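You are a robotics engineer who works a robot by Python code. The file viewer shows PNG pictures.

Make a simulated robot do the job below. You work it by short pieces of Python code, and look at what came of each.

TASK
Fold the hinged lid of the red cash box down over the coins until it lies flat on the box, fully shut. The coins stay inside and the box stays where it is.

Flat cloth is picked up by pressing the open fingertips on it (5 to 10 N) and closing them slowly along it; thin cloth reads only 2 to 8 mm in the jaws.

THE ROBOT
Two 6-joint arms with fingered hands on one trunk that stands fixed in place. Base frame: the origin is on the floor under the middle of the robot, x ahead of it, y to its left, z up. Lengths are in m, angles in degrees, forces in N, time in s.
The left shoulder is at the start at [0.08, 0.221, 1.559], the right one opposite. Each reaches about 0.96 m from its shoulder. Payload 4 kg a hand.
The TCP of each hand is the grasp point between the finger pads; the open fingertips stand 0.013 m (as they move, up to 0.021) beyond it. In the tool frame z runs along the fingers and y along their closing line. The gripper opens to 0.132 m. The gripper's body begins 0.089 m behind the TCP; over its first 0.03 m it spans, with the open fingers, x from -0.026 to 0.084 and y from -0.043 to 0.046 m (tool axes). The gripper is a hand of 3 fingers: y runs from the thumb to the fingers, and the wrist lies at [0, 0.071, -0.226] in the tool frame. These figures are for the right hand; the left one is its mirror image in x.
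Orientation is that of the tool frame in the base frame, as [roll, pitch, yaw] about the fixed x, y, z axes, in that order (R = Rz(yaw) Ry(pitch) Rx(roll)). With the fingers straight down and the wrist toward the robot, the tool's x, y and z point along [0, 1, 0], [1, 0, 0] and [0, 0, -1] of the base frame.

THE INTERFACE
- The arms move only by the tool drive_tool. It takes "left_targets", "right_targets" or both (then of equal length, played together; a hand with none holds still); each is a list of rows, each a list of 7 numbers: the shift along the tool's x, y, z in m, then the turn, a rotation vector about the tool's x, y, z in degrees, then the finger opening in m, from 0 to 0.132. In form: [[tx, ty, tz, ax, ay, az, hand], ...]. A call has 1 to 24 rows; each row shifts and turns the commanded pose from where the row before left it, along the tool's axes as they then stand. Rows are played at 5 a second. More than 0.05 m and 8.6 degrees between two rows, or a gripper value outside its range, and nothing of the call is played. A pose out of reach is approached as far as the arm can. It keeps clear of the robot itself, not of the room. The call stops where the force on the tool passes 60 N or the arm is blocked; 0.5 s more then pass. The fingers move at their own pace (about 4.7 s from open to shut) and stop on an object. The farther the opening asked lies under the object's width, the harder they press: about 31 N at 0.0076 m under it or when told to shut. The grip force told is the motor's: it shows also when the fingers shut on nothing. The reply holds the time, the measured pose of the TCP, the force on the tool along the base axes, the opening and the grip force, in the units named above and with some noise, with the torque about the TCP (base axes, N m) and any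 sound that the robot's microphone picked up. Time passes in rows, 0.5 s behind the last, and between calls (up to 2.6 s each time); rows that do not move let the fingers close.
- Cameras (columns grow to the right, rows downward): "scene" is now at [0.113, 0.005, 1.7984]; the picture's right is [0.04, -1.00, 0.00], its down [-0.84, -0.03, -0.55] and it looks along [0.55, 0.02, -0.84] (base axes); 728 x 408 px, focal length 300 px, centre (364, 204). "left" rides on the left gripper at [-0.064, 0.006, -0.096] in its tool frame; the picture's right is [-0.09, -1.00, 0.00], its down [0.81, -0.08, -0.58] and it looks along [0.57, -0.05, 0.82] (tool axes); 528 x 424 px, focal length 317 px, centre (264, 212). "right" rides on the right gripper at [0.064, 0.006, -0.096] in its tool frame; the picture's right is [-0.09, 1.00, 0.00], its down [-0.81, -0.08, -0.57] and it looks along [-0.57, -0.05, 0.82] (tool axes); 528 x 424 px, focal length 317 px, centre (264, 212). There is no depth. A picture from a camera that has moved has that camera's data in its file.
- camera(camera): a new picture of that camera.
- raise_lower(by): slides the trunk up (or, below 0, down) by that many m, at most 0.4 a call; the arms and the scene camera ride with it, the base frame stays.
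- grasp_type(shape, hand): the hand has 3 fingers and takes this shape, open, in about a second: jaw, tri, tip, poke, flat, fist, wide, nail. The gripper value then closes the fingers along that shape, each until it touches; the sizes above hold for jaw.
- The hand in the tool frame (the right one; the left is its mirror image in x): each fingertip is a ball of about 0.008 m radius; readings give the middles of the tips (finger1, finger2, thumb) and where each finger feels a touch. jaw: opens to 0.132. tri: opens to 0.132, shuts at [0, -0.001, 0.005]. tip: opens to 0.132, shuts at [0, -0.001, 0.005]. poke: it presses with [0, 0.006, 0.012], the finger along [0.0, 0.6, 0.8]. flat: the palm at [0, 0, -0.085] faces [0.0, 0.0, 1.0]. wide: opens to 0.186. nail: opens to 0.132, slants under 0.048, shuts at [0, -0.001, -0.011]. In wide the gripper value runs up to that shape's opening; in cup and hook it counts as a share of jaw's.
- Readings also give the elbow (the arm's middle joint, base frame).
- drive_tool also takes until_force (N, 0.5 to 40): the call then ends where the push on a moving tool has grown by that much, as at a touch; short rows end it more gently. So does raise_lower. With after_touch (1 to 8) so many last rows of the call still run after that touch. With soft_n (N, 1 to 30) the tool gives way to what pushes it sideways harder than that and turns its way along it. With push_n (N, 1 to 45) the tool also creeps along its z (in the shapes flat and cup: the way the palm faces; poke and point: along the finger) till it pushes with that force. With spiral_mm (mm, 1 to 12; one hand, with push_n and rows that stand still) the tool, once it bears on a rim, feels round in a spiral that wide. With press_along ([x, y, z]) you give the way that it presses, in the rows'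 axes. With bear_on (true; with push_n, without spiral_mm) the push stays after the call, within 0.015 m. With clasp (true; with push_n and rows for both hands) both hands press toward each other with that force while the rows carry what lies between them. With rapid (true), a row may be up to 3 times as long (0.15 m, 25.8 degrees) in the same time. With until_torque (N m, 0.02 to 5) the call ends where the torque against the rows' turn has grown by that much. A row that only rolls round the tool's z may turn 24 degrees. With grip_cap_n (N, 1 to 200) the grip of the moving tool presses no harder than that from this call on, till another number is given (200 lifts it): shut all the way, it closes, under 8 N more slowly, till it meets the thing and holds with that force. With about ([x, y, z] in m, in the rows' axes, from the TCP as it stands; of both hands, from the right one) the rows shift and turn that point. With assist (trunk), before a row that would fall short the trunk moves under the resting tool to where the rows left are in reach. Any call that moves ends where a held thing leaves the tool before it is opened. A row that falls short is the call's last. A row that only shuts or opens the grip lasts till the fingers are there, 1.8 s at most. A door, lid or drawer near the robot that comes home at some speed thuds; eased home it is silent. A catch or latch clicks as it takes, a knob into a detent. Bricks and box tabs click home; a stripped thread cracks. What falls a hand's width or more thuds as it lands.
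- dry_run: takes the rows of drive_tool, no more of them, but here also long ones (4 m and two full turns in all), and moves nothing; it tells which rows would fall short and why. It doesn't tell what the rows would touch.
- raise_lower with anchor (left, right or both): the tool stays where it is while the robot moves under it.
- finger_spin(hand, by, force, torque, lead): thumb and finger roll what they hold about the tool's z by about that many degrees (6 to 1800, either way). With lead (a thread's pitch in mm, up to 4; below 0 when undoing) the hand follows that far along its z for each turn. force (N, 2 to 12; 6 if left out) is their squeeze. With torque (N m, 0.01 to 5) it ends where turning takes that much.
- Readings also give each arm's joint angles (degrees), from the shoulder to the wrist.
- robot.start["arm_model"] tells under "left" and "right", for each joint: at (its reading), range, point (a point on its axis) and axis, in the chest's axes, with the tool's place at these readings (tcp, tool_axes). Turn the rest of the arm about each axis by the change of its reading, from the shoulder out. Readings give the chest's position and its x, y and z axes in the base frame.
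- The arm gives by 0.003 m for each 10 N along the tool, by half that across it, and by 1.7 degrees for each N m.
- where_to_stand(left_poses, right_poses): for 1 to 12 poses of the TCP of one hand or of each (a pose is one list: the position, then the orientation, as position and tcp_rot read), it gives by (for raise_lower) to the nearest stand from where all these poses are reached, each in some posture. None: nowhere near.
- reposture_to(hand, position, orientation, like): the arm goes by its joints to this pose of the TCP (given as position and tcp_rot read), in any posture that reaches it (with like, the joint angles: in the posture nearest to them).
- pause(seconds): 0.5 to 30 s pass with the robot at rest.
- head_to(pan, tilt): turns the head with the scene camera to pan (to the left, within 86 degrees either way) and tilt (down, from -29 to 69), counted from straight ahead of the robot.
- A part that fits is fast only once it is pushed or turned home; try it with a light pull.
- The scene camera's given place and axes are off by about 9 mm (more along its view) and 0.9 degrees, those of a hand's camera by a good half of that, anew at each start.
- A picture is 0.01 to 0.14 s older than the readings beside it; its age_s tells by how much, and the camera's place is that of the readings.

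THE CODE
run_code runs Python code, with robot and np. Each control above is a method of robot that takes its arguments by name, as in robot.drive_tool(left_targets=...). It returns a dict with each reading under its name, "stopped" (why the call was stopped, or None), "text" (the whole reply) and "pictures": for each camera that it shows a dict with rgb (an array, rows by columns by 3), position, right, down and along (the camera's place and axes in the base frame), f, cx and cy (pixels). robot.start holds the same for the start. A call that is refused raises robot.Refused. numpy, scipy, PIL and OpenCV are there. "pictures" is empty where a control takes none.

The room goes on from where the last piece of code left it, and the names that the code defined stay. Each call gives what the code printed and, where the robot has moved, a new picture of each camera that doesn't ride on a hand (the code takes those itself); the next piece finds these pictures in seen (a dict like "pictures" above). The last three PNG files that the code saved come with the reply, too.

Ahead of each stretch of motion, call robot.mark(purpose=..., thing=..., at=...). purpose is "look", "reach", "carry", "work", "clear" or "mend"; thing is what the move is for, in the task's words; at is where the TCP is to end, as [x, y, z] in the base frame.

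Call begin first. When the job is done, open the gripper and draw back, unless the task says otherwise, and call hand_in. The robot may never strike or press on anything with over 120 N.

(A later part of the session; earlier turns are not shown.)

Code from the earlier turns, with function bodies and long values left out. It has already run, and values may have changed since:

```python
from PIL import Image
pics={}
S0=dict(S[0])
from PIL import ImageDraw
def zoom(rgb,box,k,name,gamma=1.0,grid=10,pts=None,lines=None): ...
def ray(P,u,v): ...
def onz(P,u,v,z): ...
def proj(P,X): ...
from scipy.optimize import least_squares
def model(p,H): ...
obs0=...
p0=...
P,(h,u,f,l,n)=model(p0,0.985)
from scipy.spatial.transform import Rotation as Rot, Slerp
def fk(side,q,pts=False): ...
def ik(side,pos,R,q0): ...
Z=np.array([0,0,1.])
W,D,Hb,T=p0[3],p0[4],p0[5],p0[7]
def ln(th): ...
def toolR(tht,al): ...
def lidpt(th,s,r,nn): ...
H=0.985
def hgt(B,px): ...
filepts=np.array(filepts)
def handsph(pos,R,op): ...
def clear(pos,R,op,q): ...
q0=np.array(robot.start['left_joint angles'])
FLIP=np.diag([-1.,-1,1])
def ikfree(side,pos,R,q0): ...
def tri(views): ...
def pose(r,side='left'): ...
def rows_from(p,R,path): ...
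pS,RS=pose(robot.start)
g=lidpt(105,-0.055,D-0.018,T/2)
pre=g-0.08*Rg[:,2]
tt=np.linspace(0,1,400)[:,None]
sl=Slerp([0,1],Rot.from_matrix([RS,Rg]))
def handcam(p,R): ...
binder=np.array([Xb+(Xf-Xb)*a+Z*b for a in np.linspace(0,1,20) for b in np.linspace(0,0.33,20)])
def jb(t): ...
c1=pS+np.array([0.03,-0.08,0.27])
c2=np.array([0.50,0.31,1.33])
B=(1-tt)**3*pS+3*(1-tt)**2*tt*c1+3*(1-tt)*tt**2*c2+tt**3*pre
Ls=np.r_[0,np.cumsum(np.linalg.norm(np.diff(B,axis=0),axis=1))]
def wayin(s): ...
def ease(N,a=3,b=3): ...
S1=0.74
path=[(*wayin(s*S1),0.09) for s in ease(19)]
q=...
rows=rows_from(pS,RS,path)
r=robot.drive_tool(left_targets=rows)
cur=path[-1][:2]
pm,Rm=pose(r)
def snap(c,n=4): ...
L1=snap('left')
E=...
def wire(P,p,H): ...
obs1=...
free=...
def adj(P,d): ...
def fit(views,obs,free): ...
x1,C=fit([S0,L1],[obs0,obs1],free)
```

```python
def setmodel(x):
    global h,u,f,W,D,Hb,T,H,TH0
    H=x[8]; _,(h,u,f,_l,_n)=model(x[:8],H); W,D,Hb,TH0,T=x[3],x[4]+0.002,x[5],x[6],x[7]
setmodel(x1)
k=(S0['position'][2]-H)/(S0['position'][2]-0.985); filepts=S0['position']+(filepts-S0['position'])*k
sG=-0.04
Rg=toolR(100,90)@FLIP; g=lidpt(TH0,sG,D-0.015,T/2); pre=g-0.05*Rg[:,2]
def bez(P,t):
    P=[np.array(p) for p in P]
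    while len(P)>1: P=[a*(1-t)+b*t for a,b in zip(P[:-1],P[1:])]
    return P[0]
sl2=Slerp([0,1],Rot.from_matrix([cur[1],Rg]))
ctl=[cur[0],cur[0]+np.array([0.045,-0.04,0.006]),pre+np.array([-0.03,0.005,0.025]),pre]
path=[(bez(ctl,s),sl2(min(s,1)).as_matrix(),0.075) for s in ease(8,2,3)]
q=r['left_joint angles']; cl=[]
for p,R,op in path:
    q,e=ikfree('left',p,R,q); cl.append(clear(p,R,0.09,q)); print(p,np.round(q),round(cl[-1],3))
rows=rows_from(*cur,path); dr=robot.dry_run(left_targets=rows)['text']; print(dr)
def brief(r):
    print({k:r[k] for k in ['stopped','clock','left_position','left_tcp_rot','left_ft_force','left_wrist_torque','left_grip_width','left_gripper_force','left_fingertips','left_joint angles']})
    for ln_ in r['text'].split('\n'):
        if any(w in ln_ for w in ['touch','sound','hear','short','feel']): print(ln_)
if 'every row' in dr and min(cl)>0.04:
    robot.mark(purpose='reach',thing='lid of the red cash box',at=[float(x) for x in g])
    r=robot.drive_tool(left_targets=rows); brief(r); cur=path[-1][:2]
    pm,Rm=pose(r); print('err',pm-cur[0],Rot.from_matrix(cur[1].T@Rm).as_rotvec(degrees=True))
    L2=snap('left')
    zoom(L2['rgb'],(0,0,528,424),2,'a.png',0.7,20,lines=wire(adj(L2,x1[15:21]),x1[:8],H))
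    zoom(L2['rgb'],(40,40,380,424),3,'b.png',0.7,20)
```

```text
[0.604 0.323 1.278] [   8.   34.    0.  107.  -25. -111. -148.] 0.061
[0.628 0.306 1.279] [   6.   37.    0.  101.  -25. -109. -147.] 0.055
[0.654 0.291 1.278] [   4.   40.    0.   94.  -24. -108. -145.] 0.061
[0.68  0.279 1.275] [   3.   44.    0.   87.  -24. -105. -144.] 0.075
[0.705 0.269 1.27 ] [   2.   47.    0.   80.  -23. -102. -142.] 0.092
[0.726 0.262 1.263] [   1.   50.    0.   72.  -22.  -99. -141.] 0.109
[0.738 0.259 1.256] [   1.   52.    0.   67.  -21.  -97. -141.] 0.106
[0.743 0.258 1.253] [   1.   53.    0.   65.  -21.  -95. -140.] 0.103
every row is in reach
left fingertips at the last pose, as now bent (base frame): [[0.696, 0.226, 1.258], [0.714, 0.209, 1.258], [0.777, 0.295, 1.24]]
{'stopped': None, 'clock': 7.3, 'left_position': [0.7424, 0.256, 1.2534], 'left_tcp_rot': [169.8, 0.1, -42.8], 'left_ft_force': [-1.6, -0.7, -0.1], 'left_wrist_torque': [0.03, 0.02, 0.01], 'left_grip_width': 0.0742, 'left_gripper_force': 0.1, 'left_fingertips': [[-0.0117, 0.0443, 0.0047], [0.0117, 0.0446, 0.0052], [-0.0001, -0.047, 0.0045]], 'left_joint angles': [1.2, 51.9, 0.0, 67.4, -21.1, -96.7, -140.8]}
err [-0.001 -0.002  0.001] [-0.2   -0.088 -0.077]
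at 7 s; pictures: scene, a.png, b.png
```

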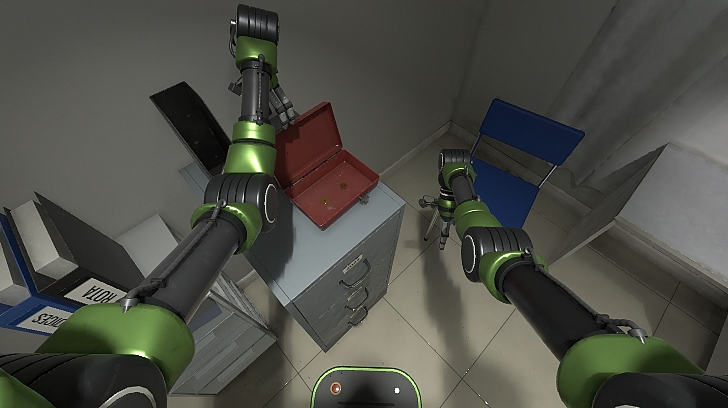

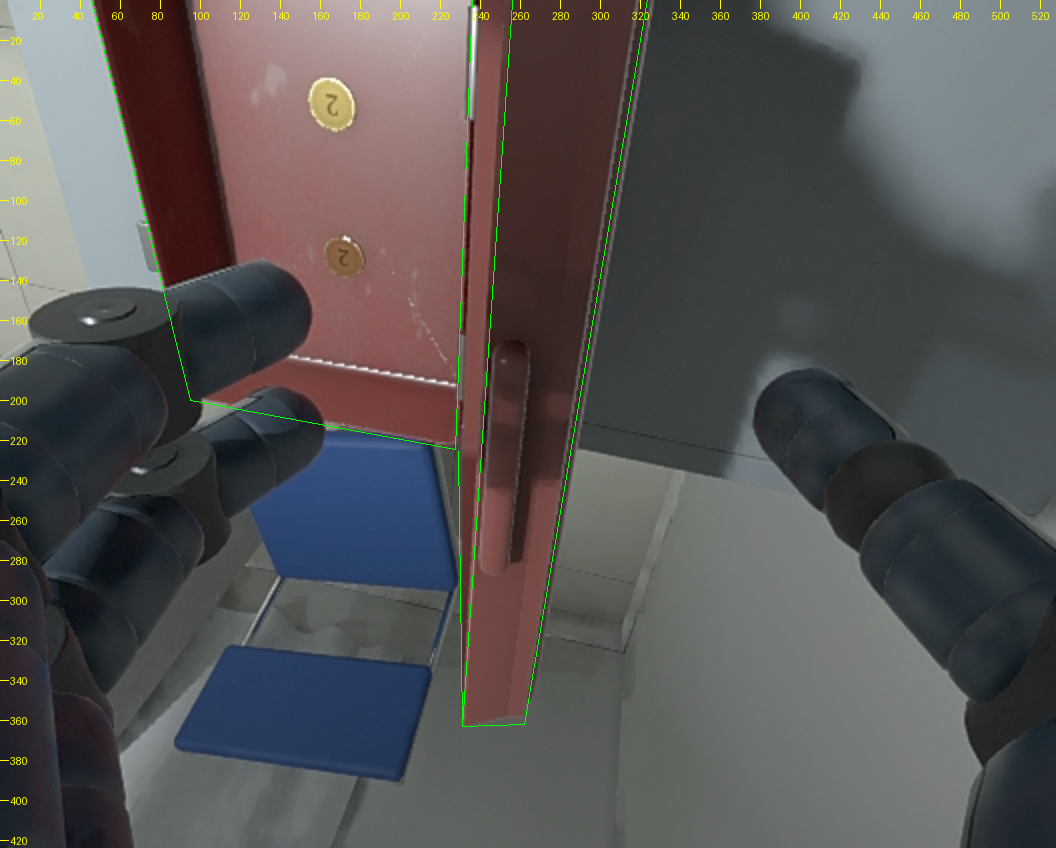

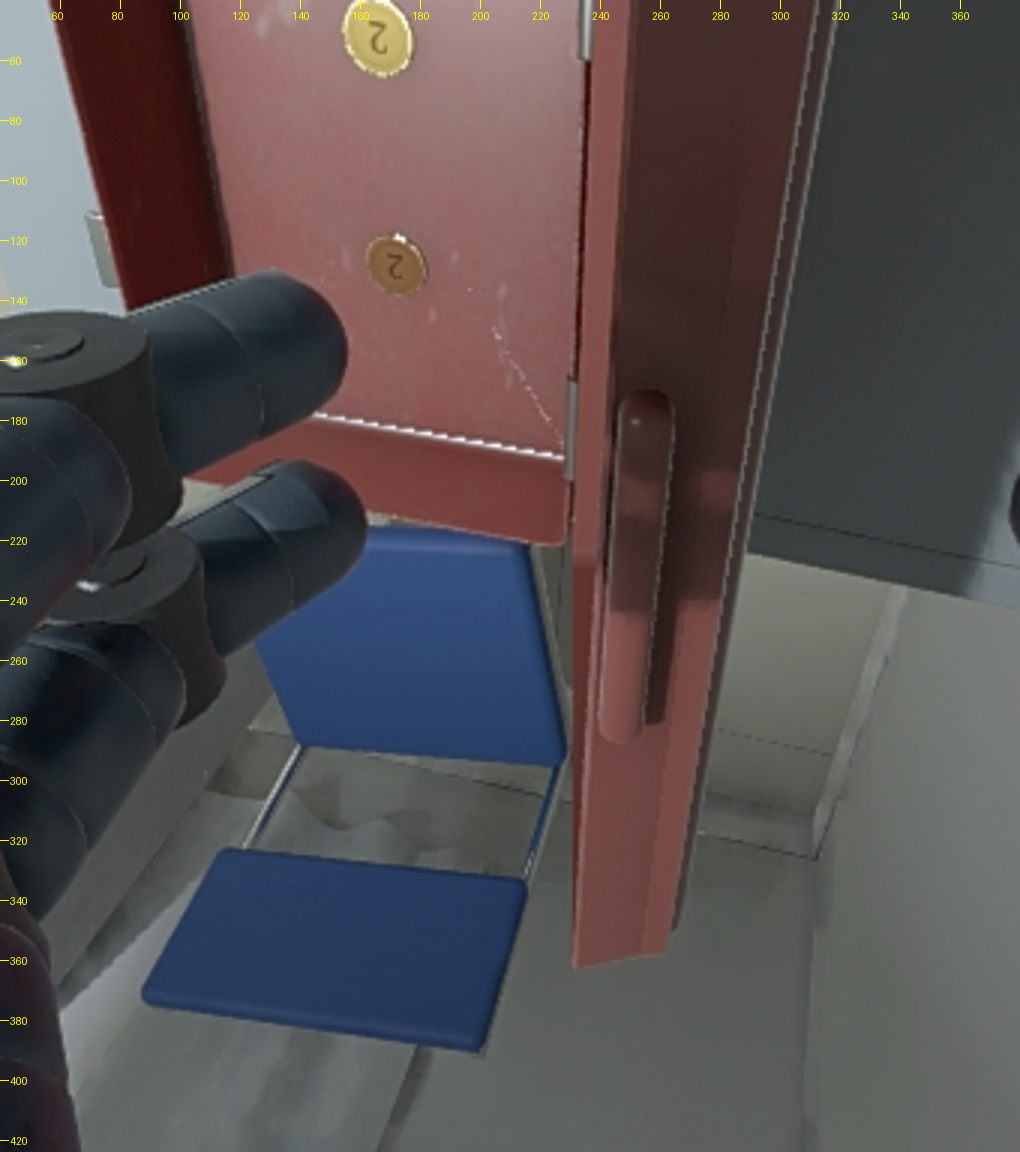

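```python
free['c1'][2]=(166,52.3); free['c2'][2]=(172,128)
free.update({'h1':{1:(238.3,192),2:(235,59.3)},'h0':{1:(243.3,160.5),2:(236.5,3.5)},'h2':{1:(225,250.3),2:(230.7,166.7)},'h3':{1:(222,270.7),2:(230,199.3)},'lip0':{1:(268.3,338),2:(251.7,180.3)},'lip1':{1:(253.7,374),2:(247.3,283.3)},'w':{1:(153.3,151),2:(136,40.5),0:(330,208)}})
obs2={'ltR':(231,363),'loR':(264,359),'bR':(228,222)}
obs0b={k:v for k,v in obs0.items() if k not in('fbL','fbR')}; obs1b={k:v for k,v in obs1.items() if k not in('fbL','bbL')}
x2,C=fit([S0,L1,L2],[obs0b,obs1b,obs2],free); setmodel(x2)
l,n=ln(TH0)
for j,k in enumerate(free):
    X=x2[21+3*j:24+3*j]-h; print(k,'s,f,z',np.array([X@u,X@f,X[2]]).round(4).tolist(),'r,n',round(X@l,4),round(X@n,4))
print(D,T,h)
r2=robot.camera(camera='left'); pm,Rm=pose(r2); brief(r2); Pc=adj(r2['pictures']['left'],x2[15:21])
def intool(px,x):
    o=Rm.T@(Pc['position']-pm); d=Rm.T@ray(Pc,*px); return o+d*(x-o[0])/d[0]
print('f1 joint',intool((54,156),-0.021),'f2 joint',intool((76,229),0.002),'thumb joint',intool((445,245),0))
tips=[pm+Rm@np.array(t) for t in r2['left_fingertips']]
print([ (proj(Pc,t),317*0.008/((t-Pc['position'])@Pc['along'])) for t in tips])
zoom(L2['rgb'],(0,0,528,424),2,'a.png',0.7,20,lines=wire(C[2],x2[:8],H),pts=[proj(Pc,t) for t in tips])
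for px in [(360,196.5),(367,194),(370,199.5),(365,204.5),(361,203)]:
    X=onz(C[0],*px,h[2]-0.015)-h; print('lock',X@u,X@f-D)
for px in [(68.5,111),(74,135)]:
    for dz in [0.005,0.015,0.025]:
        X=onz(C[2],*px,h[2]-dz)-h; print('lock2',dz,X@u,X@f-D)
zoom(S0['rgb'],(345,180,385,215),24,'b.png',0.7,5)
zoom(L1['rgb'],(60,170,140,240),12,'c.png',0.8,10)
```

```text
box [0.7286, 0.1889, -42.5703, 0.2439, 0.167, 0.056, 105.342, 0.0231, 1.003] 
sd [0.003 0.003 0.277 0.002 0.001 0.004 0.482 0.001 0.005] 
cams [-0.003 -0.005  0.005 -0.096 -0.188  0.186 -0.002 -0.001  0.002  0.444  0.557 -0.294]
{'c1': array([0.641, 0.154, 1.012]), 'c2': array([0.7  , 0.1  , 1.012]), 'spot': array([0.723, 0.259, 1.136]), 'cab': array([1.087, 0.343, 1.003]), 'smudge': array([0.528, 0.231, 1.007]), 'h1': array([0.69 , 0.224, 1.066]), 'h0': array([0.66 , 0.249, 1.06 ]), 'h2': array([0.764, 0.155, 1.062]), 'h3': array([0.792, 0.132, 1.067]), 'lip0': array([0.737, 0.248, 1.229]), 'lip1': array([0.786, 0.205, 1.228]), 'w': array([0.614, 0.135, 1.011])}
[-0.2 -0.5 -0.5  0.3  0.1  0.   0.  -1.3  0.2 -0.4 -0.   0.8 -0.6 -0.1 -0.8 -0.4  0.4 -0.3  0.2 -0.2  0.1  1.4  1.1  0.6 -0.2  0.7 -0.3  1.4 -0.1 -0.4 -0.1
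 -0.5  2.1  0.2 -0.4 -0.4 -0.7 -0.3  1.3 -0.2 -0.1 -1.4 -0.6  0.3 -0.2 -1.3 -0.7 -0.1  0.2 -0.2 -0.5  1.2  0.   0.2 -0.2  0.1  0.1 -0.1 -0.1  0.2 -0.6 -0.
 -0.  -0.8 -0.2  0.7  0.1 -0.6 -0.1 -0.3  0.2  0.6  0.3  0.4 -0.1  0.1 -0.   0.1 -0.1  0.   0.  -0.  -0.2  0.1  0.2 -0.   0.4 -0.2 -0.3  0.1  0.4 -0.2 -0.3
  0.2  0.  -0.  -0.   0.   1.1 -0.5 -0.6  0.3  0.4  0.1 -0.2 -0.3  0.6 -0.2 -0.6 -1.   0.6 -0.2 -0.3  0.3 -0.8 -0.3  0.6  1.5  1.9 -1. ]
c1 s,f,z [-0.0409, 0.0853, -0.047] r,n -0.0679 -0.0698
c2 s,f,z [0.0389, 0.0847, -0.0475] r,n -0.0682 -0.0691
spot s,f,z [-0.0514, -0.0477, 0.0765] r,n 0.0864 0.0257
cab s,f,z [0.1595, -0.3553, -0.0561] r,n 0.0399 0.3575
smudge s,f,z [-0.1766, 0.1044, -0.0519] r,n -0.0777 -0.087
h1 s,f,z [-0.0524, 0.0003, 0.0066] r,n 0.0063 -0.002
h0 s,f,z [-0.0911, 0.0022, 0.0011] r,n 0.0005 -0.0024
h2 s,f,z [0.0488, 0.0012, 0.0028] r,n 0.0024 -0.0019
h3 s,f,z [0.0851, -0.0006, 0.0076] r,n 0.0075 -0.0014
lip0 s,f,z [-0.0338, -0.0492, 0.1705] r,n 0.1774 0.0024
lip1 s,f,z [0.0313, -0.0511, 0.1686] r,n 0.1761 0.0047
w s,f,z [-0.0481, 0.1169, -0.048] r,n -0.0772 -0.1001
0.16896871296841454 0.023110036872760115 [0.729 0.189 1.059]
Traceback (most recent call last):
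  File "code14", line 10, in <module>
    r2=robot.camera(camera='left'); pm,Rm=pose(r2); brief(r2); Pc=adj(r2['pictures']['left'],x2[15:21])
                                          ~~~~^^^^
  File "code8", line 7, in pose
    def pose(r,side='left'): return np.array(r[side+'_position']),Rot.from_euler('xyz',r[side+'_tcp_rot'],degrees=True).as_matrix()
                                             ~^^^^^^^^^^^^^^^^^^
KeyError: 'left_position'
at 7 s; pictures: none, as the robot has not moved
```

```python
Pc=C[2]
# camera in tool frame
P_=pics['left']; camt=RS.T@(P_['position']-pS); camA=RS.T@np.c_[P_['right'],P_['down'],P_['along']]; print(camt,camA)
def posefrom(P):
    R=np.c_[P['right'],P['down'],P['along']]@camA.T; return P['position']-R@np.array([-0.064,0.006,-0.096]),R
print(posefrom(L2)[0]-cur[0], pose(r)[0]-cur[0])
pm,Rm=posefrom(L2)
def intool(px,x):
    o=Rm.T@(Pc['position']-pm); d=Rm.T@ray(Pc,*px); return o+d*(x-o[0])/d[0]
print('f1 joint',intool((54,156),-0.021),'f2 joint',intool((76,229),0.002),'thumb joint',intool((445,245),0))
tips=[pm+Rm@np.array(t) for t in r['left_fingertips']]
print([ (proj(Pc,t),proj(L2,t),317*0.008/((t-Pc['position'])@Pc['along'])) for t in tips])
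zoom(L2['rgb'],(0,0,528,424),2,'a.png',0.7,20,lines=wire(C[2],x2[:8],H),pts=[proj(Pc,t) for t in tips])
for px in [(360,196.5),(367,194),(370,199.5),(365,204.5),(361,203)]:
    X=onz(C[0],*px,h[2]-0.015)-h; print('lock',X@u,X@f-D)
for px in [(68.5,111),(74,135)]:
    for dz in [0.005,0.015,0.025]:
        X=onz(C[2],*px,h[2]-dz)-h; print('lock2',dz,X@u,X@f-D)
zoom(S0['rgb'],(345,180,385,215),24,'b.png',0.7,5)
zoom(L1['rgb'],(60,170,140,240),12,'c.png',0.8,10)
```

```text
[-0.062  0.005 -0.096] [[-0.093  0.815  0.572]
 [-0.996 -0.076 -0.054]
 [-0.    -0.575  0.818]]
[-0.001 -0.     0.   ] [-0.001 -0.002  0.001]
f1 joint [-0.021  0.061 -0.014] f2 joint [ 0.002  0.059 -0.016] thumb joint [ 0.    -0.06  -0.013]
[(array([141.572, 162.847]), array([140.149, 159.642]), np.float64(23.454068543026764)), (array([148.194, 217.43 ]), array([147.564, 213.402]), np.float64(20.830542670745583)), (array([390.199, 212.797]), array([385.86 , 207.586]), np.float64(21.08680145790184))]
lock 0.031227623414947146 -0.00047117200186583275
lock 0.05286890889063264 0.008181378860363353
lock 0.044755072450945566 0.02889578917325822
lock 0.021271491837184395 0.030840103421216652
lock 0.016638841731192358 0.01850845118774047
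lock2 0.005 0.020306108943646314 0.008653479810751513
lock2 0.015 0.024402968948205445 0.017053103428585126
lock2 0.025 0.02849982895276444 0.025452727046418766
lock2 0.005 0.04647819807351259 0.009296441565085023
lock2 0.015 0.051468503760126155 0.017718014191279607
lock2 0.025 0.05645880944673979 0.026139586817474136
at 7 s; pictures: a.png, b.png, c.png
```

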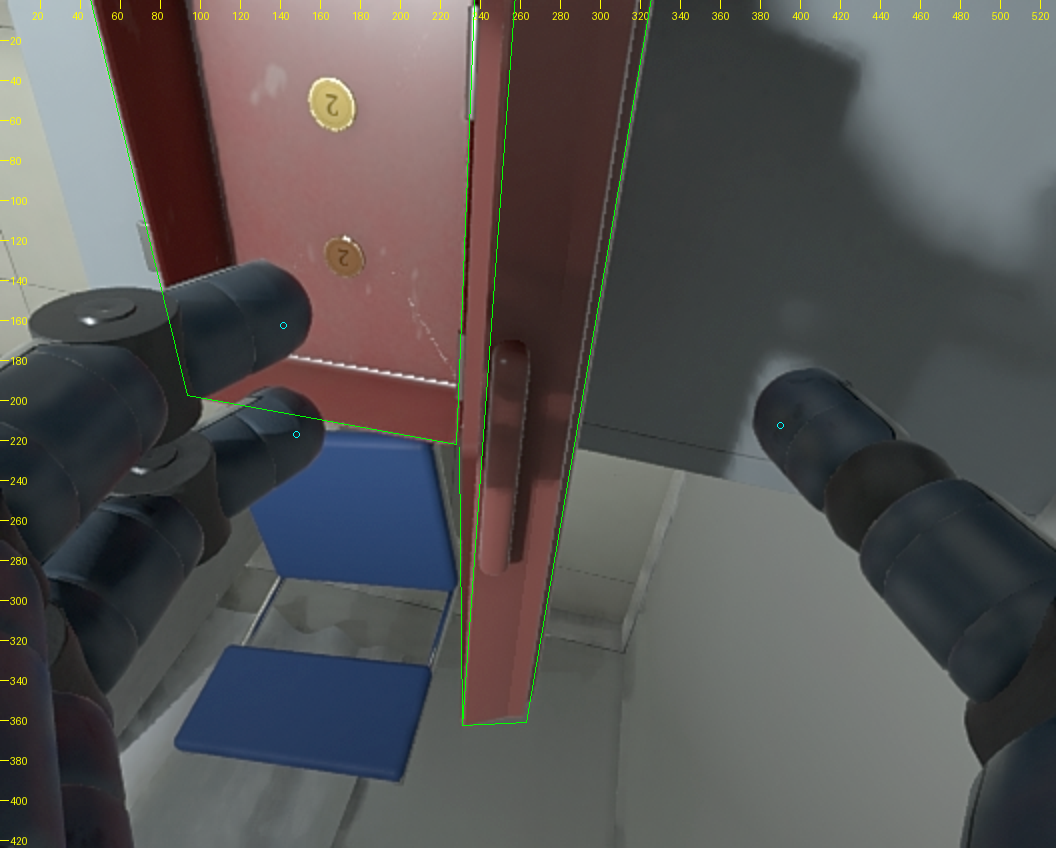

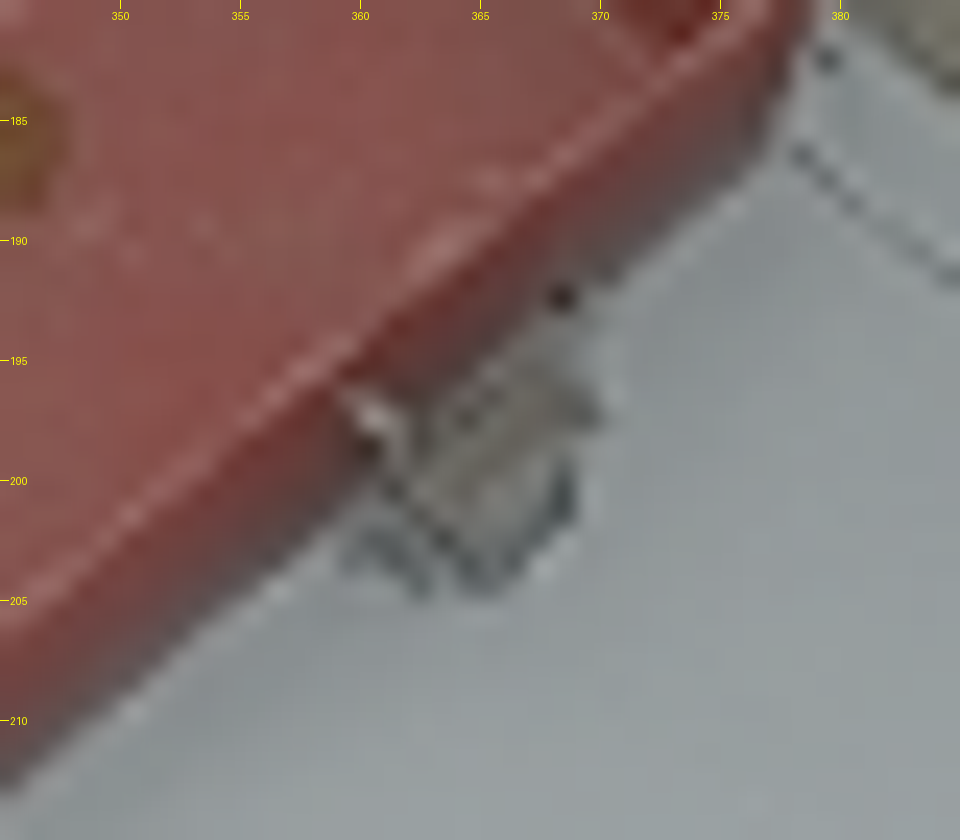

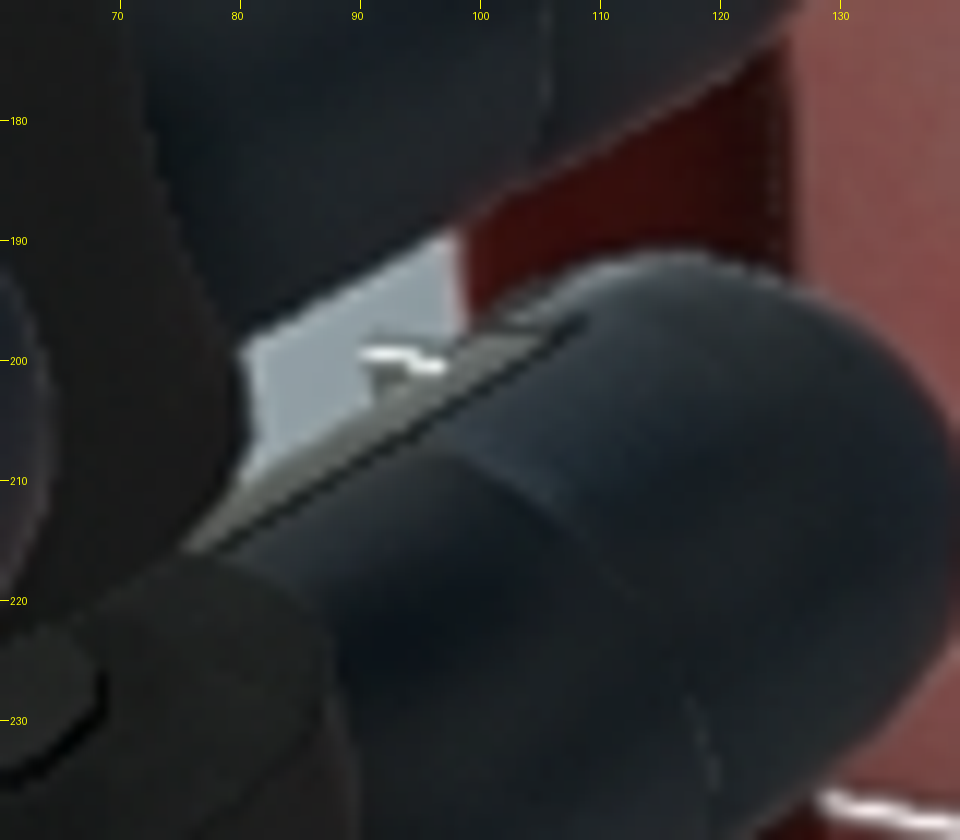

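```python
tipobs=[(pics['left'],[(-0.012,0.074,0.0053),(0.012,0.074,0.0053),(0,-0.0748,0.0043)],[(37,149,27),(57.5,210.5,23),(477,214,23.5)]),
 (L1,[(-0.0118,0.0529,0.0052),(0.0118,0.0529,0.0052),(0,-0.0539,0.0043)],[(105,154,26.5),(117.5,214,23),(418.5,210,23.5)]),
 (L2,[(-0.0118,0.0448,0.0052),(0.0118,0.0448,0.0052),(0,-0.0465,0.0043)],[(129,156.5,26.5),(139,216,23),(400,207.5,23.5)])]
ims=Image.new('RGB',(1080,1080))
for i,(P,tp,cs) in enumerate(tipobs):
    a=Image.fromarray((255*(P['rgb']/255.)**0.55).astype(np.uint8))
    for j,(x,y,rr) in enumerate(cs):
        x0,y0=int(x)-45,int(y)-45; c=a.crop((x0,y0,x0+90,y0+90)).resize((360,360),Image.BICUBIC)
        ImageDraw.Draw(c).ellipse([(x-x0-rr)*4,(y-y0-rr)*4,(x-x0+rr)*4,(y-y0+rr)*4],outline='yellow'); ims.paste(c,(360*j,360*i))
ims.save('a.png')
CT=dict(position=np.array([-0.064,0.006,-0.096]),right=camA[:,0],down=camA[:,1],along=camA[:,2],f=317.1,cx=264.,cy=212.)
def tipres(d): return np.concatenate([(proj(adj(CT,d),np.array(tp))-np.array(cs)[:,:2]).ravel() for _,tp,cs in tipobs])
rr=least_squares(lambda d:np.r_[tipres(d)/1.5,d[:3]/np.array([.003,.003,.008]),d[3:]/0.35],np.zeros(6)); print(np.round(rr.x,4).tolist(),np.round(tipres(rr.x),1))
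```

```text
[-0.0007, -0.0005, 0.0098, 0.0233, -0.2328, 0.323] [-1.3 -1.   0.1  0.1 -0.7  0.2 -0.6  0.   0.1  0.4  0.8 -0.   1.4 -0.4  1.5 -0.  -1.2  1. ]
at 7 s; pictures: a.png
```

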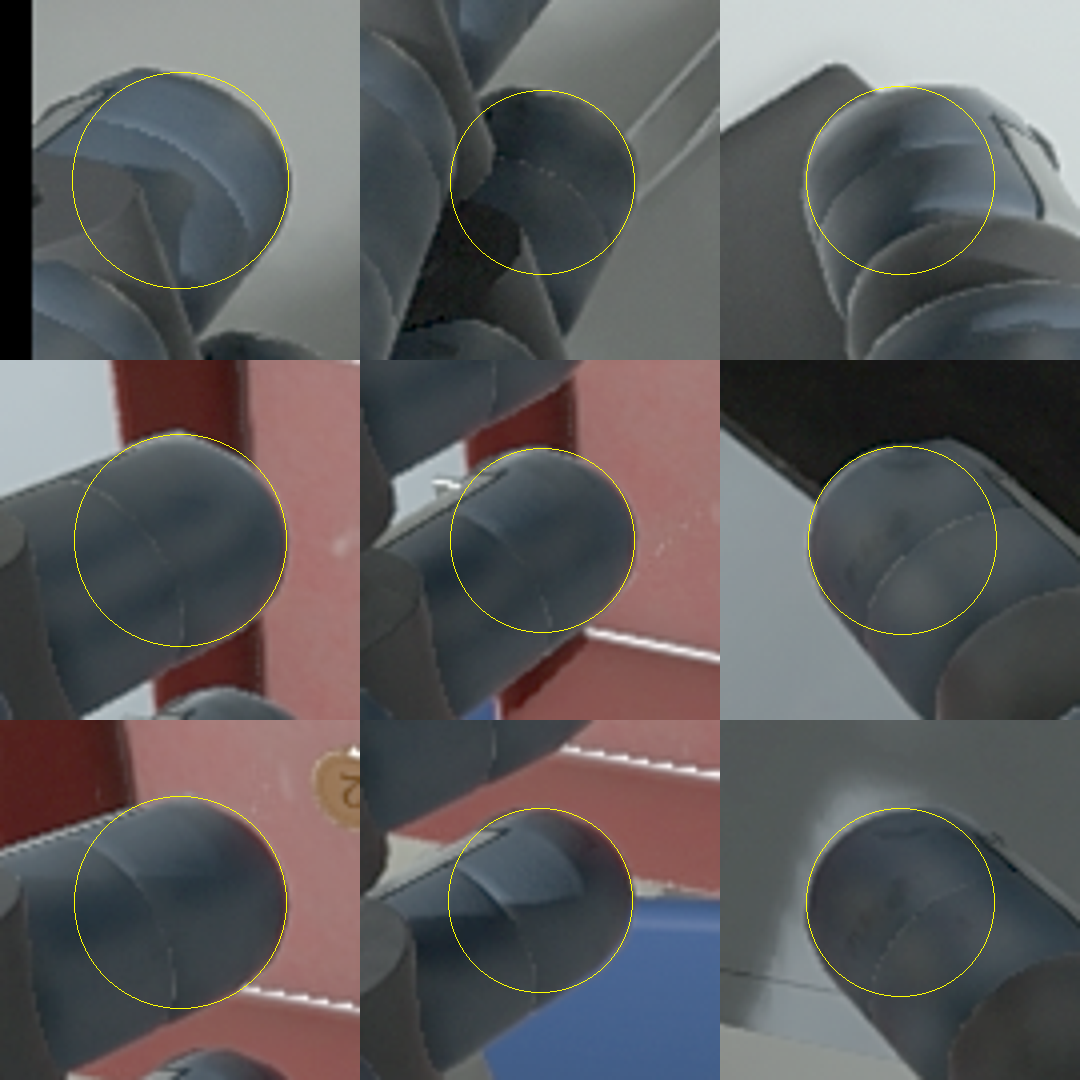

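```python
def fit(views,obs,free,verbose=True):
    ks=list(free); X0=[tri([(views[i],px) for i,px in free[k].items()])[0] for k in ks]; nv=len(views)-1; o0=21+3*len(ks)
    def cams(x): return [adj(views[0],x[9:15])]+[adj(V,x[15:21]+x[o0+6*i:o0+6*i+6]) for i,V in enumerate(views[1:])]
    def res(x):
        M=model(x[:8],x[8])[0]; C=cams(x); o=[]
        for i,ob in enumerate(obs):
            for k,v in ob.items(): o.append((proj(C[i],M[k])-v)/(1.0 if i==0 else 2.0))
        for j,k in enumerate(ks):
            for i,px in free[k].items(): o.append((proj(C[i],x[21+3*j:24+3*j])-px)/(0.5 if i==0 else 0.8))
        o+= [x[9:12]/np.array([.005,.005,.012]),x[12:15]/0.55,x[15:18]/np.array([.003,.003,.008]),x[18:21]/0.35,tipres(x[15:21])/2,x[o0:]/np.tile([.001]*3+[.12]*3,nv)]
        return np.concatenate(o)
    r=least_squares(res,np.r_[p0,0.985,np.zeros(12),np.ravel(X0),np.zeros(6*nv)],x_scale='jac')
    sd=np.sqrt(np.diag(np.linalg.inv(r.jac.T@r.jac)))
    print('box',np.round(r.x[:9],4).tolist(),'\nsd',sd[:9],'\ncams',r.x[9:21],'cost',r.cost,len(r.fun)-len(r.x))
    return r.x,cams(r.x)
x3,C=fit([S0,L1,L2],[obs0b,obs1b,obs2],free); setmodel(x3)
l,n=ln(TH0)
for j,k in enumerate(free):
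    X=x3[21+3*j:24+3*j]-h; print(k,'s,f,z',np.array([X@u,X@f,X[2]]).round(4).tolist(),'r,n',round(X@l,4),round(X@n,4))
print(D,T,h)
Pc=C[2]; print('f1 joint',intool((54,156),-0.021),'f2 joint',intool((76,229),0.002),'thumb joint',intool((445,245),0))
def onplane(P,px,o,nn):
    d=ray(P,*px); return P['position']+d*((o-P['position'])@nn)/(d@nn)
for px in [(249.3,40),(243.5,160),(231.5,360),(317.5,40),(297,170),(265.5,349),(245.3,185),(264.5,185),(240,280),(260.5,280)]:
    X=onplane(C[2],px,h+l*D,l)-h; print(px,'s',round(X@u,4),'n',round(X@n,4))
zoom(L1['rgb'],(70,60,370,424),3,'a.png',0.7,20,lines=wire(C[1],x3[:8],H))
zoom(L2['rgb'],(0,0,528,424),2,'b.png',0.7,20,lines=wire(C[2],x3[:8],H))
```

```text
box [0.7326, 0.183, -43.1813, 0.2462, 0.1681, 0.0567, 105.2856, 0.0233, 0.9947] 
sd [0.002 0.002 0.298 0.003 0.002 0.004 0.476 0.001 0.005] 
cams [-0.002 -0.004  0.005 -0.191  0.111  0.546 -0.001 -0.     0.01   0.294  0.094  0.275] cost 19.47978259733661 81
c1 s,f,z [-0.0409, 0.086, -0.0476] r,n -0.0686 -0.0704
c2 s,f,z [0.0395, 0.0855, -0.0478] r,n -0.0687 -0.0699
spot s,f,z [-0.052, -0.0479, 0.0768] r,n 0.0867 0.026
cab s,f,z [0.1577, -0.3544, -0.0537] r,n 0.0416 0.3561
smudge s,f,z [-0.1775, 0.105, -0.0535] r,n -0.0793 -0.0872
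h1 s,f,z [-0.0526, 0.0004, 0.0061] r,n 0.0058 -0.002
h0 s,f,z [-0.0917, 0.0022, 0.0006] r,n 0.0 -0.0023
h2 s,f,z [0.0501, 0.0016, 0.0019] r,n 0.0014 -0.0021
h3 s,f,z [0.087, -0.0001, 0.0066] r,n 0.0064 -0.0016
lip0 s,f,z [-0.0343, -0.0495, 0.1711] r,n 0.1781 0.0026
lip1 s,f,z [0.0323, -0.0513, 0.169] r,n 0.1765 0.0049
w s,f,z [-0.0483, 0.1179, -0.0486] r,n -0.078 -0.1009
0.1700722922108772 0.02329034985629005 [0.733 0.183 1.051]
f1 joint [-0.021  0.054 -0.018] f2 joint [ 0.002  0.055 -0.017] thumb joint [ 0.    -0.053 -0.016]
(249.3, 40) s -0.087 n -0.0016
(243.5, 160) s -0.0399 n -0.0009
(231.5, 360) s 0.1206 n -0.0004
(317.5, 40) s -0.089 n 0.0231
(297, 170) s -0.0361 n 0.0239
(265.5, 349) s 0.1079 n 0.0234
(245.3, 185) s -0.0272 n 0.0006
(264.5, 185) s -0.0275 n 0.0096
(240, 280) s 0.0365 n 0.0015
(260.5, 280) s 0.0366 n 0.0135
at 7 s; pictures: a.png, b.png
```

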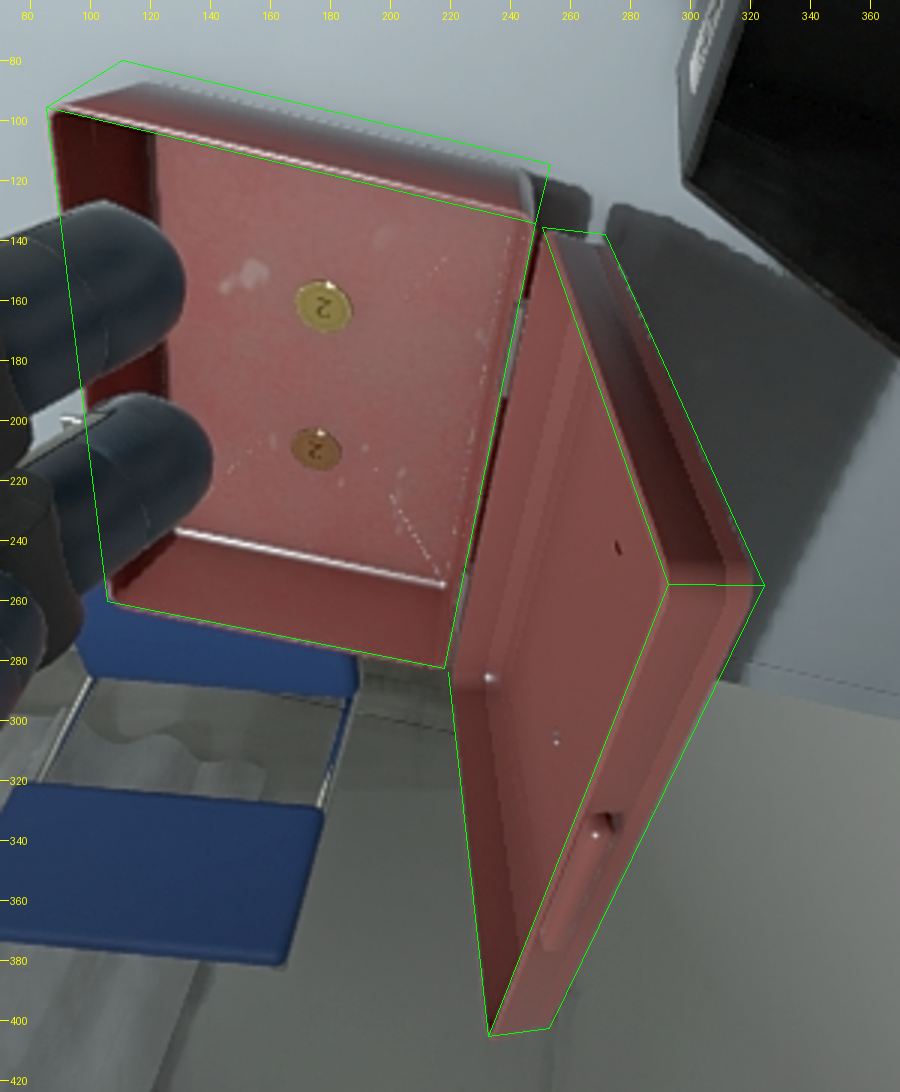

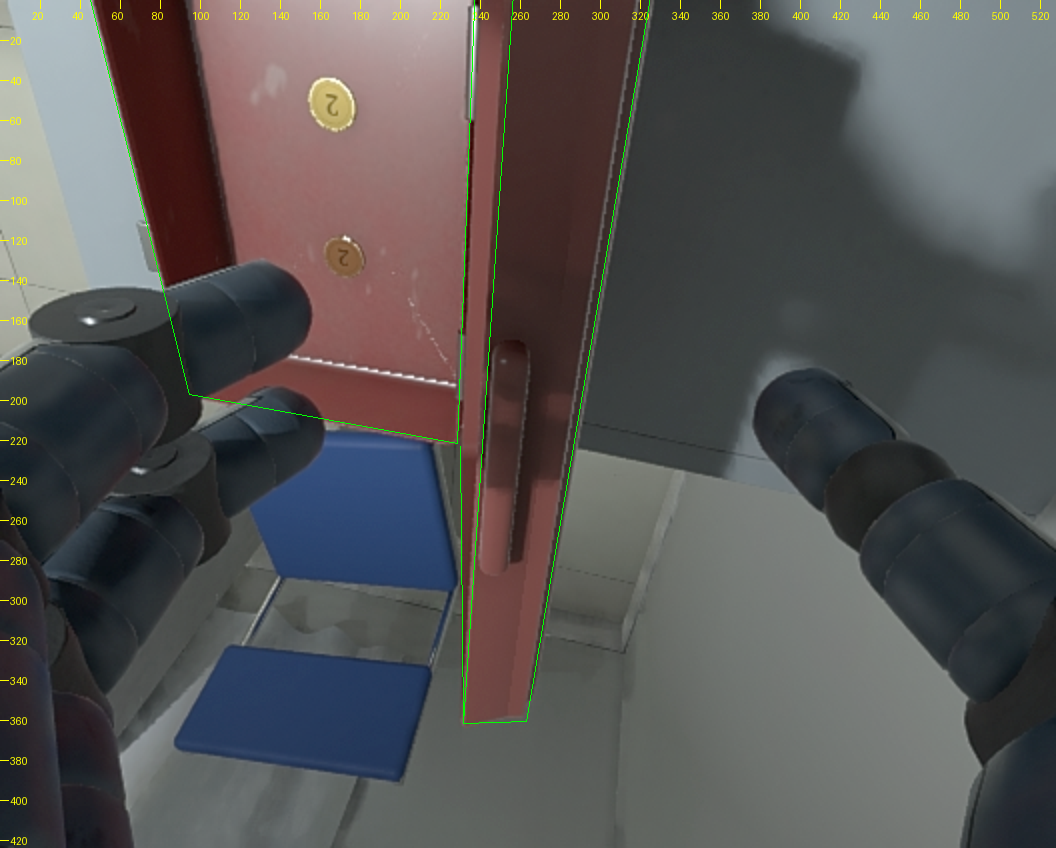

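```python
T=0.024; OP=0.033; sG=-0.025
def cage(th,tht,rt=None,gap=0.0,op=OP):
    R=toolR(tht,90)@FLIP
    tip=lidpt(th,sG,D-0.016 if rt is None else rt,T+0.008+gap)
    return tip-R@np.array([0,-(op/2+0.009),0.0043]),R
g,Rg=cage(TH0,101,gap=0.003)
sl2=Slerp([0,1],Rot.from_matrix([cur[1],Rg]))
path=[(cur[0]+(g-cur[0])*s,sl2(min(s,1)).as_matrix(),OP) for s in ease(8,2,4)]
arc=[(*cage(th,np.interp(th,[0,50,TH0],[18,62,101])),OP) for th in np.linspace(TH0-7,3,15)]
q=r['left_joint angles']
for p,R,op in path[-1:]+arc:
    q,e=ikfree('left',p,R,q); print(p,np.round(q),round(clear(p,R,0.04,q),3),fk('left',q,True)[2][5])
dr=robot.dry_run(left_targets=rows_from(*cur,path+arc))['text']; print(dr)
if 'every row' in dr:
    robot.mark(purpose='reach',thing='lid of the red cash box',at=[float(x) for x in g])
    r=robot.drive_tool(left_targets=rows_from(*cur,path)); brief(r); cur=path[-1][:2]
    pm,Rm=pose(r); print('err',pm-cur[0],Rot.from_matrix(cur[1].T@Rm).as_rotvec(degrees=True))
    L3=snap('left')
    zoom(L3['rgb'],(0,0,528,424),2,'a.png',0.7,20,lines=wire(adj(L3,x3[15:21]),x3[:8],H))
```

```text
[0.749 0.237 1.2  ] [  -0.   51.    0.   59.  -21.  -89. -136.] 0.094 [0.731 0.217 1.435]
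[0.734 0.221 1.206] [  -3.   46.    0.   69.  -25.  -92. -136.] 0.116 [0.702 0.187 1.438]
[0.722 0.208 1.209] [  -6.   42.    0.   76.  -30.  -92. -136.] 0.136 [0.677 0.16  1.437]
[0.709 0.194 1.211] [  -9.   39.    0.   82.  -35.  -92. -135.] 0.155 [0.651 0.132 1.431]
[0.696 0.18  1.209] [ -12.   35.    0.   87.  -40.  -91. -133.] 0.162 [0.626 0.106 1.422]
[0.683 0.167 1.206] [ -15.   32.    0.   90.  -45.  -90. -132.] 0.17 [0.601 0.079 1.41 ]
[0.671 0.154 1.2  ] [ -19.   29.    0.   93.  -50.  -89. -129.] 0.177 [0.577 0.054 1.393]
[0.659 0.141 1.193] [ -22.   26.    0.   94.  -56.  -87. -126.] 0.183 [0.555 0.03  1.373]
[0.648 0.129 1.183] [ -25.   23.    0.   95.  -62.  -86. -122.] 0.189 [0.533 0.007 1.35 ]
[0.637 0.118 1.171] [ -29.   20.    0.   94.  -69.  -84. -117.] 0.195 [ 0.512 -0.016  1.32 ]
[0.628 0.108 1.157] [ -32.   18.    0.   91.  -76.  -83. -111.] 0.2 [ 0.493 -0.036  1.286]
[0.62  0.099 1.142] [ -35.   16.    0.   87.  -84.  -83. -104.] 0.206 [ 0.476 -0.054  1.25 ]
[0.613 0.092 1.125] [-37.  15.   0.  82. -91. -84. -97.] 0.212 [ 0.462 -0.069  1.21 ]
[0.608 0.086 1.107] [-39.  15.   0.  75. -97. -86. -90.] 0.217 [ 0.452 -0.08   1.169]
[0.604 0.082 1.088] [ -40.   17.    0.   66. -104.  -89.  -82.] 0.223 [ 0.444 -0.088  1.126]
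[0.601 0.08  1.069] [ -41.   19.    0.   54. -109.  -94.  -74.] 0.228 [ 0.44  -0.093  1.082]
every row is in reach
left fingertips at the last pose, as now bent (base frame): [[0.583, 0.079, 1.026], [0.6, 0.062, 1.026], [0.613, 0.093, 1.113]]
{'stopped': None, 'clock': 9.6, 'left_position': [0.7464, 0.236, 1.2001], 'left_tcp_rot': [169.0, 0.0, -43.3], 'left_ft_force': [-0.5, 0.3, -0.9], 'left_wrist_torque': [-0.02, 0.0, -0.01], 'left_grip_width': 0.034, 'left_gripper_force': 0.0, 'left_fingertips': [[-0.012, 0.024, 0.0056], [0.0125, 0.024, 0.0044], [0.0013, -0.0258, 0.0044]], 'left_joint angles': [-0.4, 49.9, 0.0, 61.9, -20.8, -90.9, -137.1]}
err [-0.002 -0.001  0.   ] [-0.    -0.023  0.117]
at 10 s; pictures: scene, a.png
```

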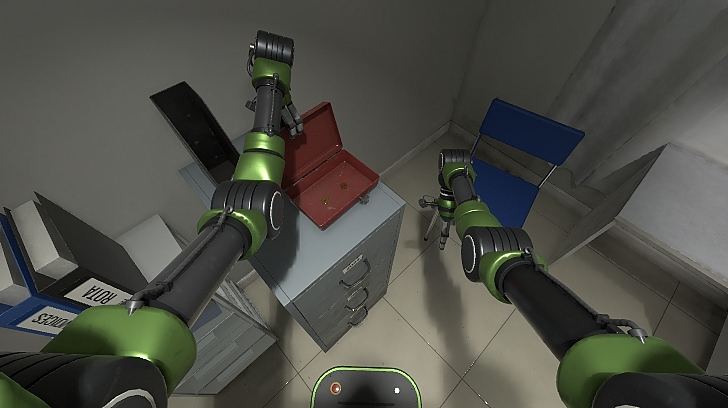

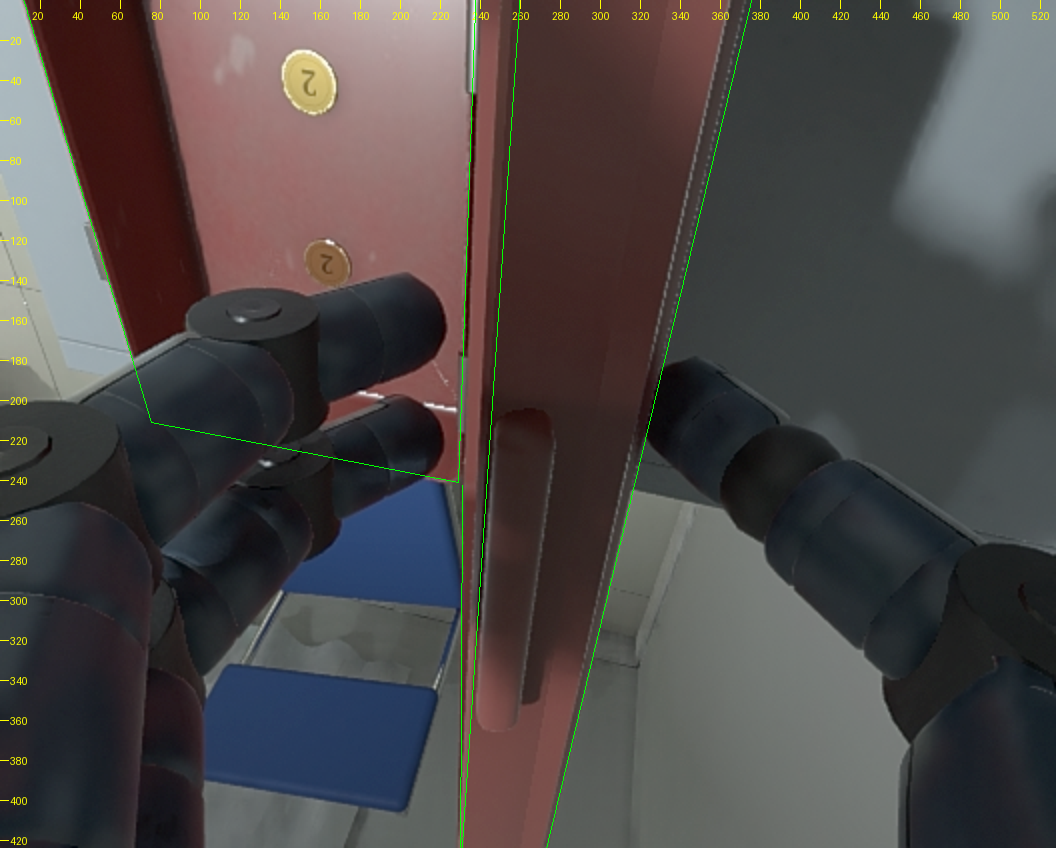

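```python
THT=lambda th: np.interp(th,[0,50,TH0],[18,62,101])
def move(path,**kw):
    global r,cur
    r=robot.drive_tool(left_targets=rows_from(*cur,path),**kw); brief(r)
    pm,Rm=pose(r); print('err',pm-path[-1][0],Rot.from_matrix(path[-1][1].T@Rm).as_rotvec(degrees=True))
    cur=path[-1][:2] if not r['stopped'] else (pm,Rm)
def show(th,name='a.png'):
    L=snap('left'); p=x3[:8].copy(); p[6]=th
    zoom(L['rgb'],(0,0,528,424),2,name,0.7,20,lines=wire(adj(L,x3[15:21]),p,H))
    S=snap('scene'); zoom(S['rgb'],(250,92,390,260),6,'s_'+name,0.7,lines=wire(adj(S,x3[9:15]),p,H))
    return L,S
robot.mark(purpose='work',thing='lid of the red cash box',at=[float(x) for x in cage(0,18)[0]])
move([(*cage(th,THT(th)),OP) for th in [104,101,97.5,94]],until_force=8)
L4,S4=show(94)
```

```text
{'stopped': None, 'clock': 11.4, 'left_position': [0.7242, 0.2109, 1.2091], 'left_tcp_rot': [176.8, -0.1, -43.2], 'left_ft_force': [0.3, 0.7, 0.3], 'left_wrist_torque': [0.01, 0.02, 0.0], 'left_grip_width': 0.0339, 'left_gripper_force': 0.0, 'left_fingertips': [[-0.012, 0.024, 0.0056], [0.0125, 0.024, 0.0044], [0.0013, -0.0258, 0.0044]], 'left_joint angles': [-4.9, 43.0, 0.0, 75.8, -28.0, -93.2, -136.3]}
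left_touch: [-, -, [-0.0005, -0.0175, 0.0044]]
err [-0.002 -0.002  0.001] [-0.161  0.099  0.024]
at 11 s; pictures: scene, a.png, s_a.png
```

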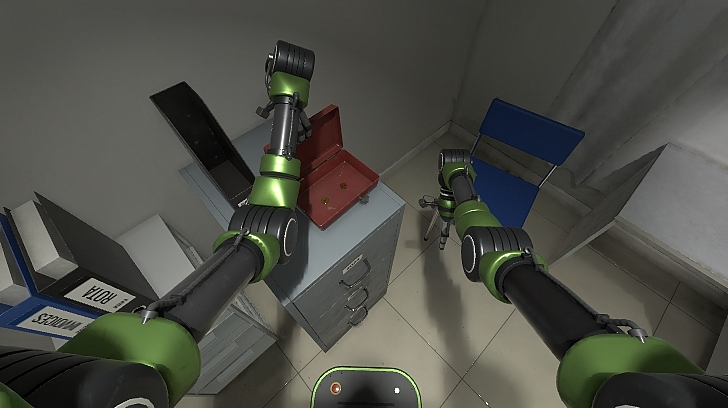

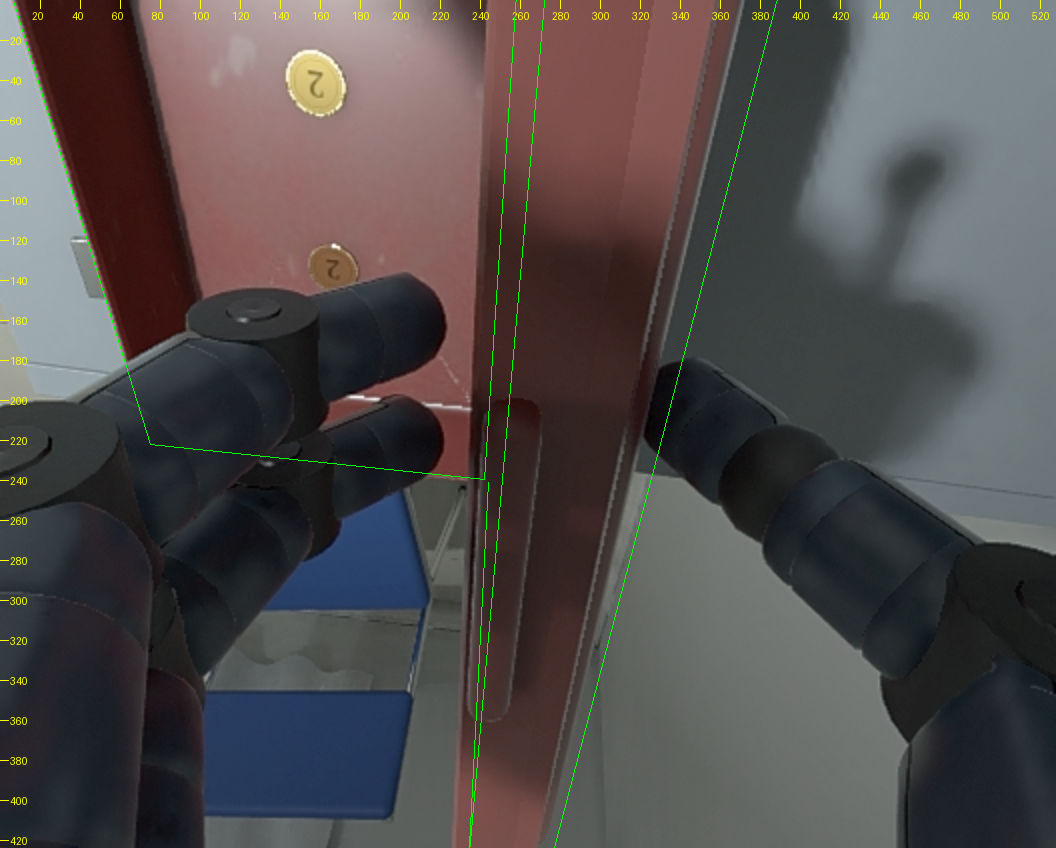

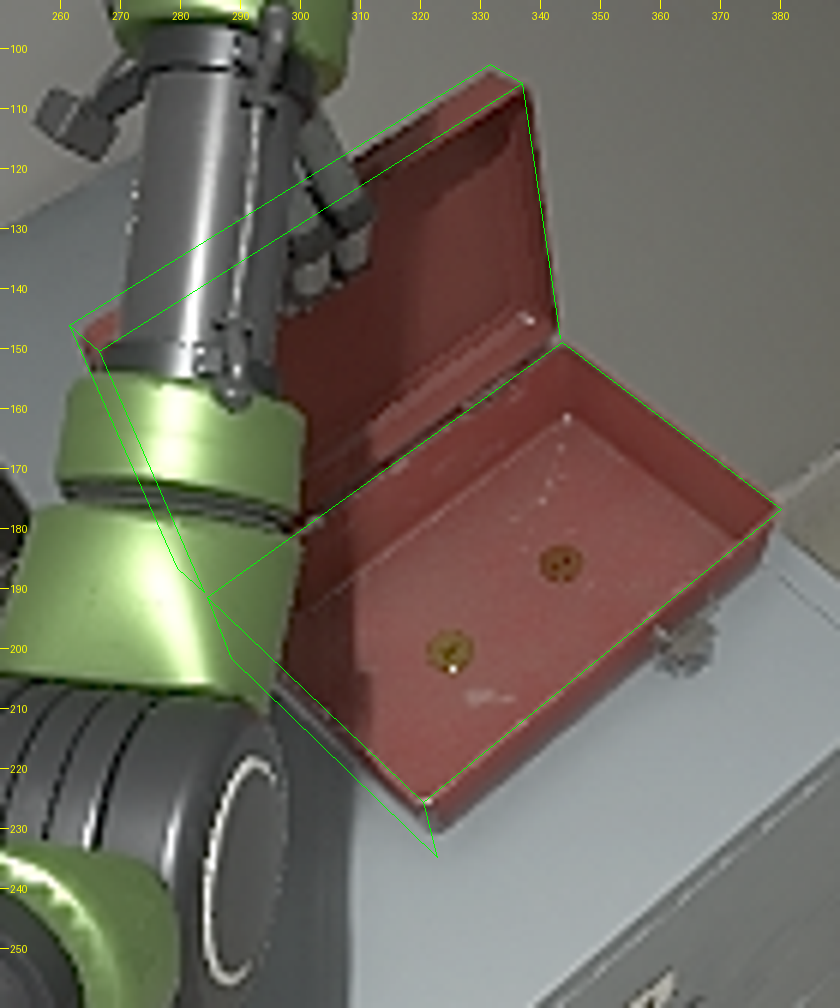

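```python
move([(*cage(th,THT(th)),OP) for th in 94+(38-94)*ease(15,3,3)])
L5,S5=show(37)
```

```text
{'stopped': None, 'clock': 15.1, 'left_position': [0.6278, 0.1083, 1.1602], 'left_tcp_rot': [-141.4, 0.1, -43.0], 'left_ft_force': [0.1, -0.4, -1.5], 'left_wrist_torque': [0.0, -0.04, 0.07], 'left_grip_width': 0.0325, 'left_gripper_force': 0.2, 'left_fingertips': [[-0.012, 0.0252, 0.0059], [0.0123, 0.0249, 0.0055], [-0.0002, -0.0248, 0.0037]], 'left_joint angles': [-31.9, 17.3, 0.0, 92.9, -75.4, -83.5, -112.1]}
left_touch: [[-0.0132, 0.0194, 0.0013], [0.0107, 0.0193, 0.002], -]
err [-0.002 -0.001  0.001] [ 0.04  -0.191 -0.079]
at 15 s; pictures: scene, a.png, s_a.png
```

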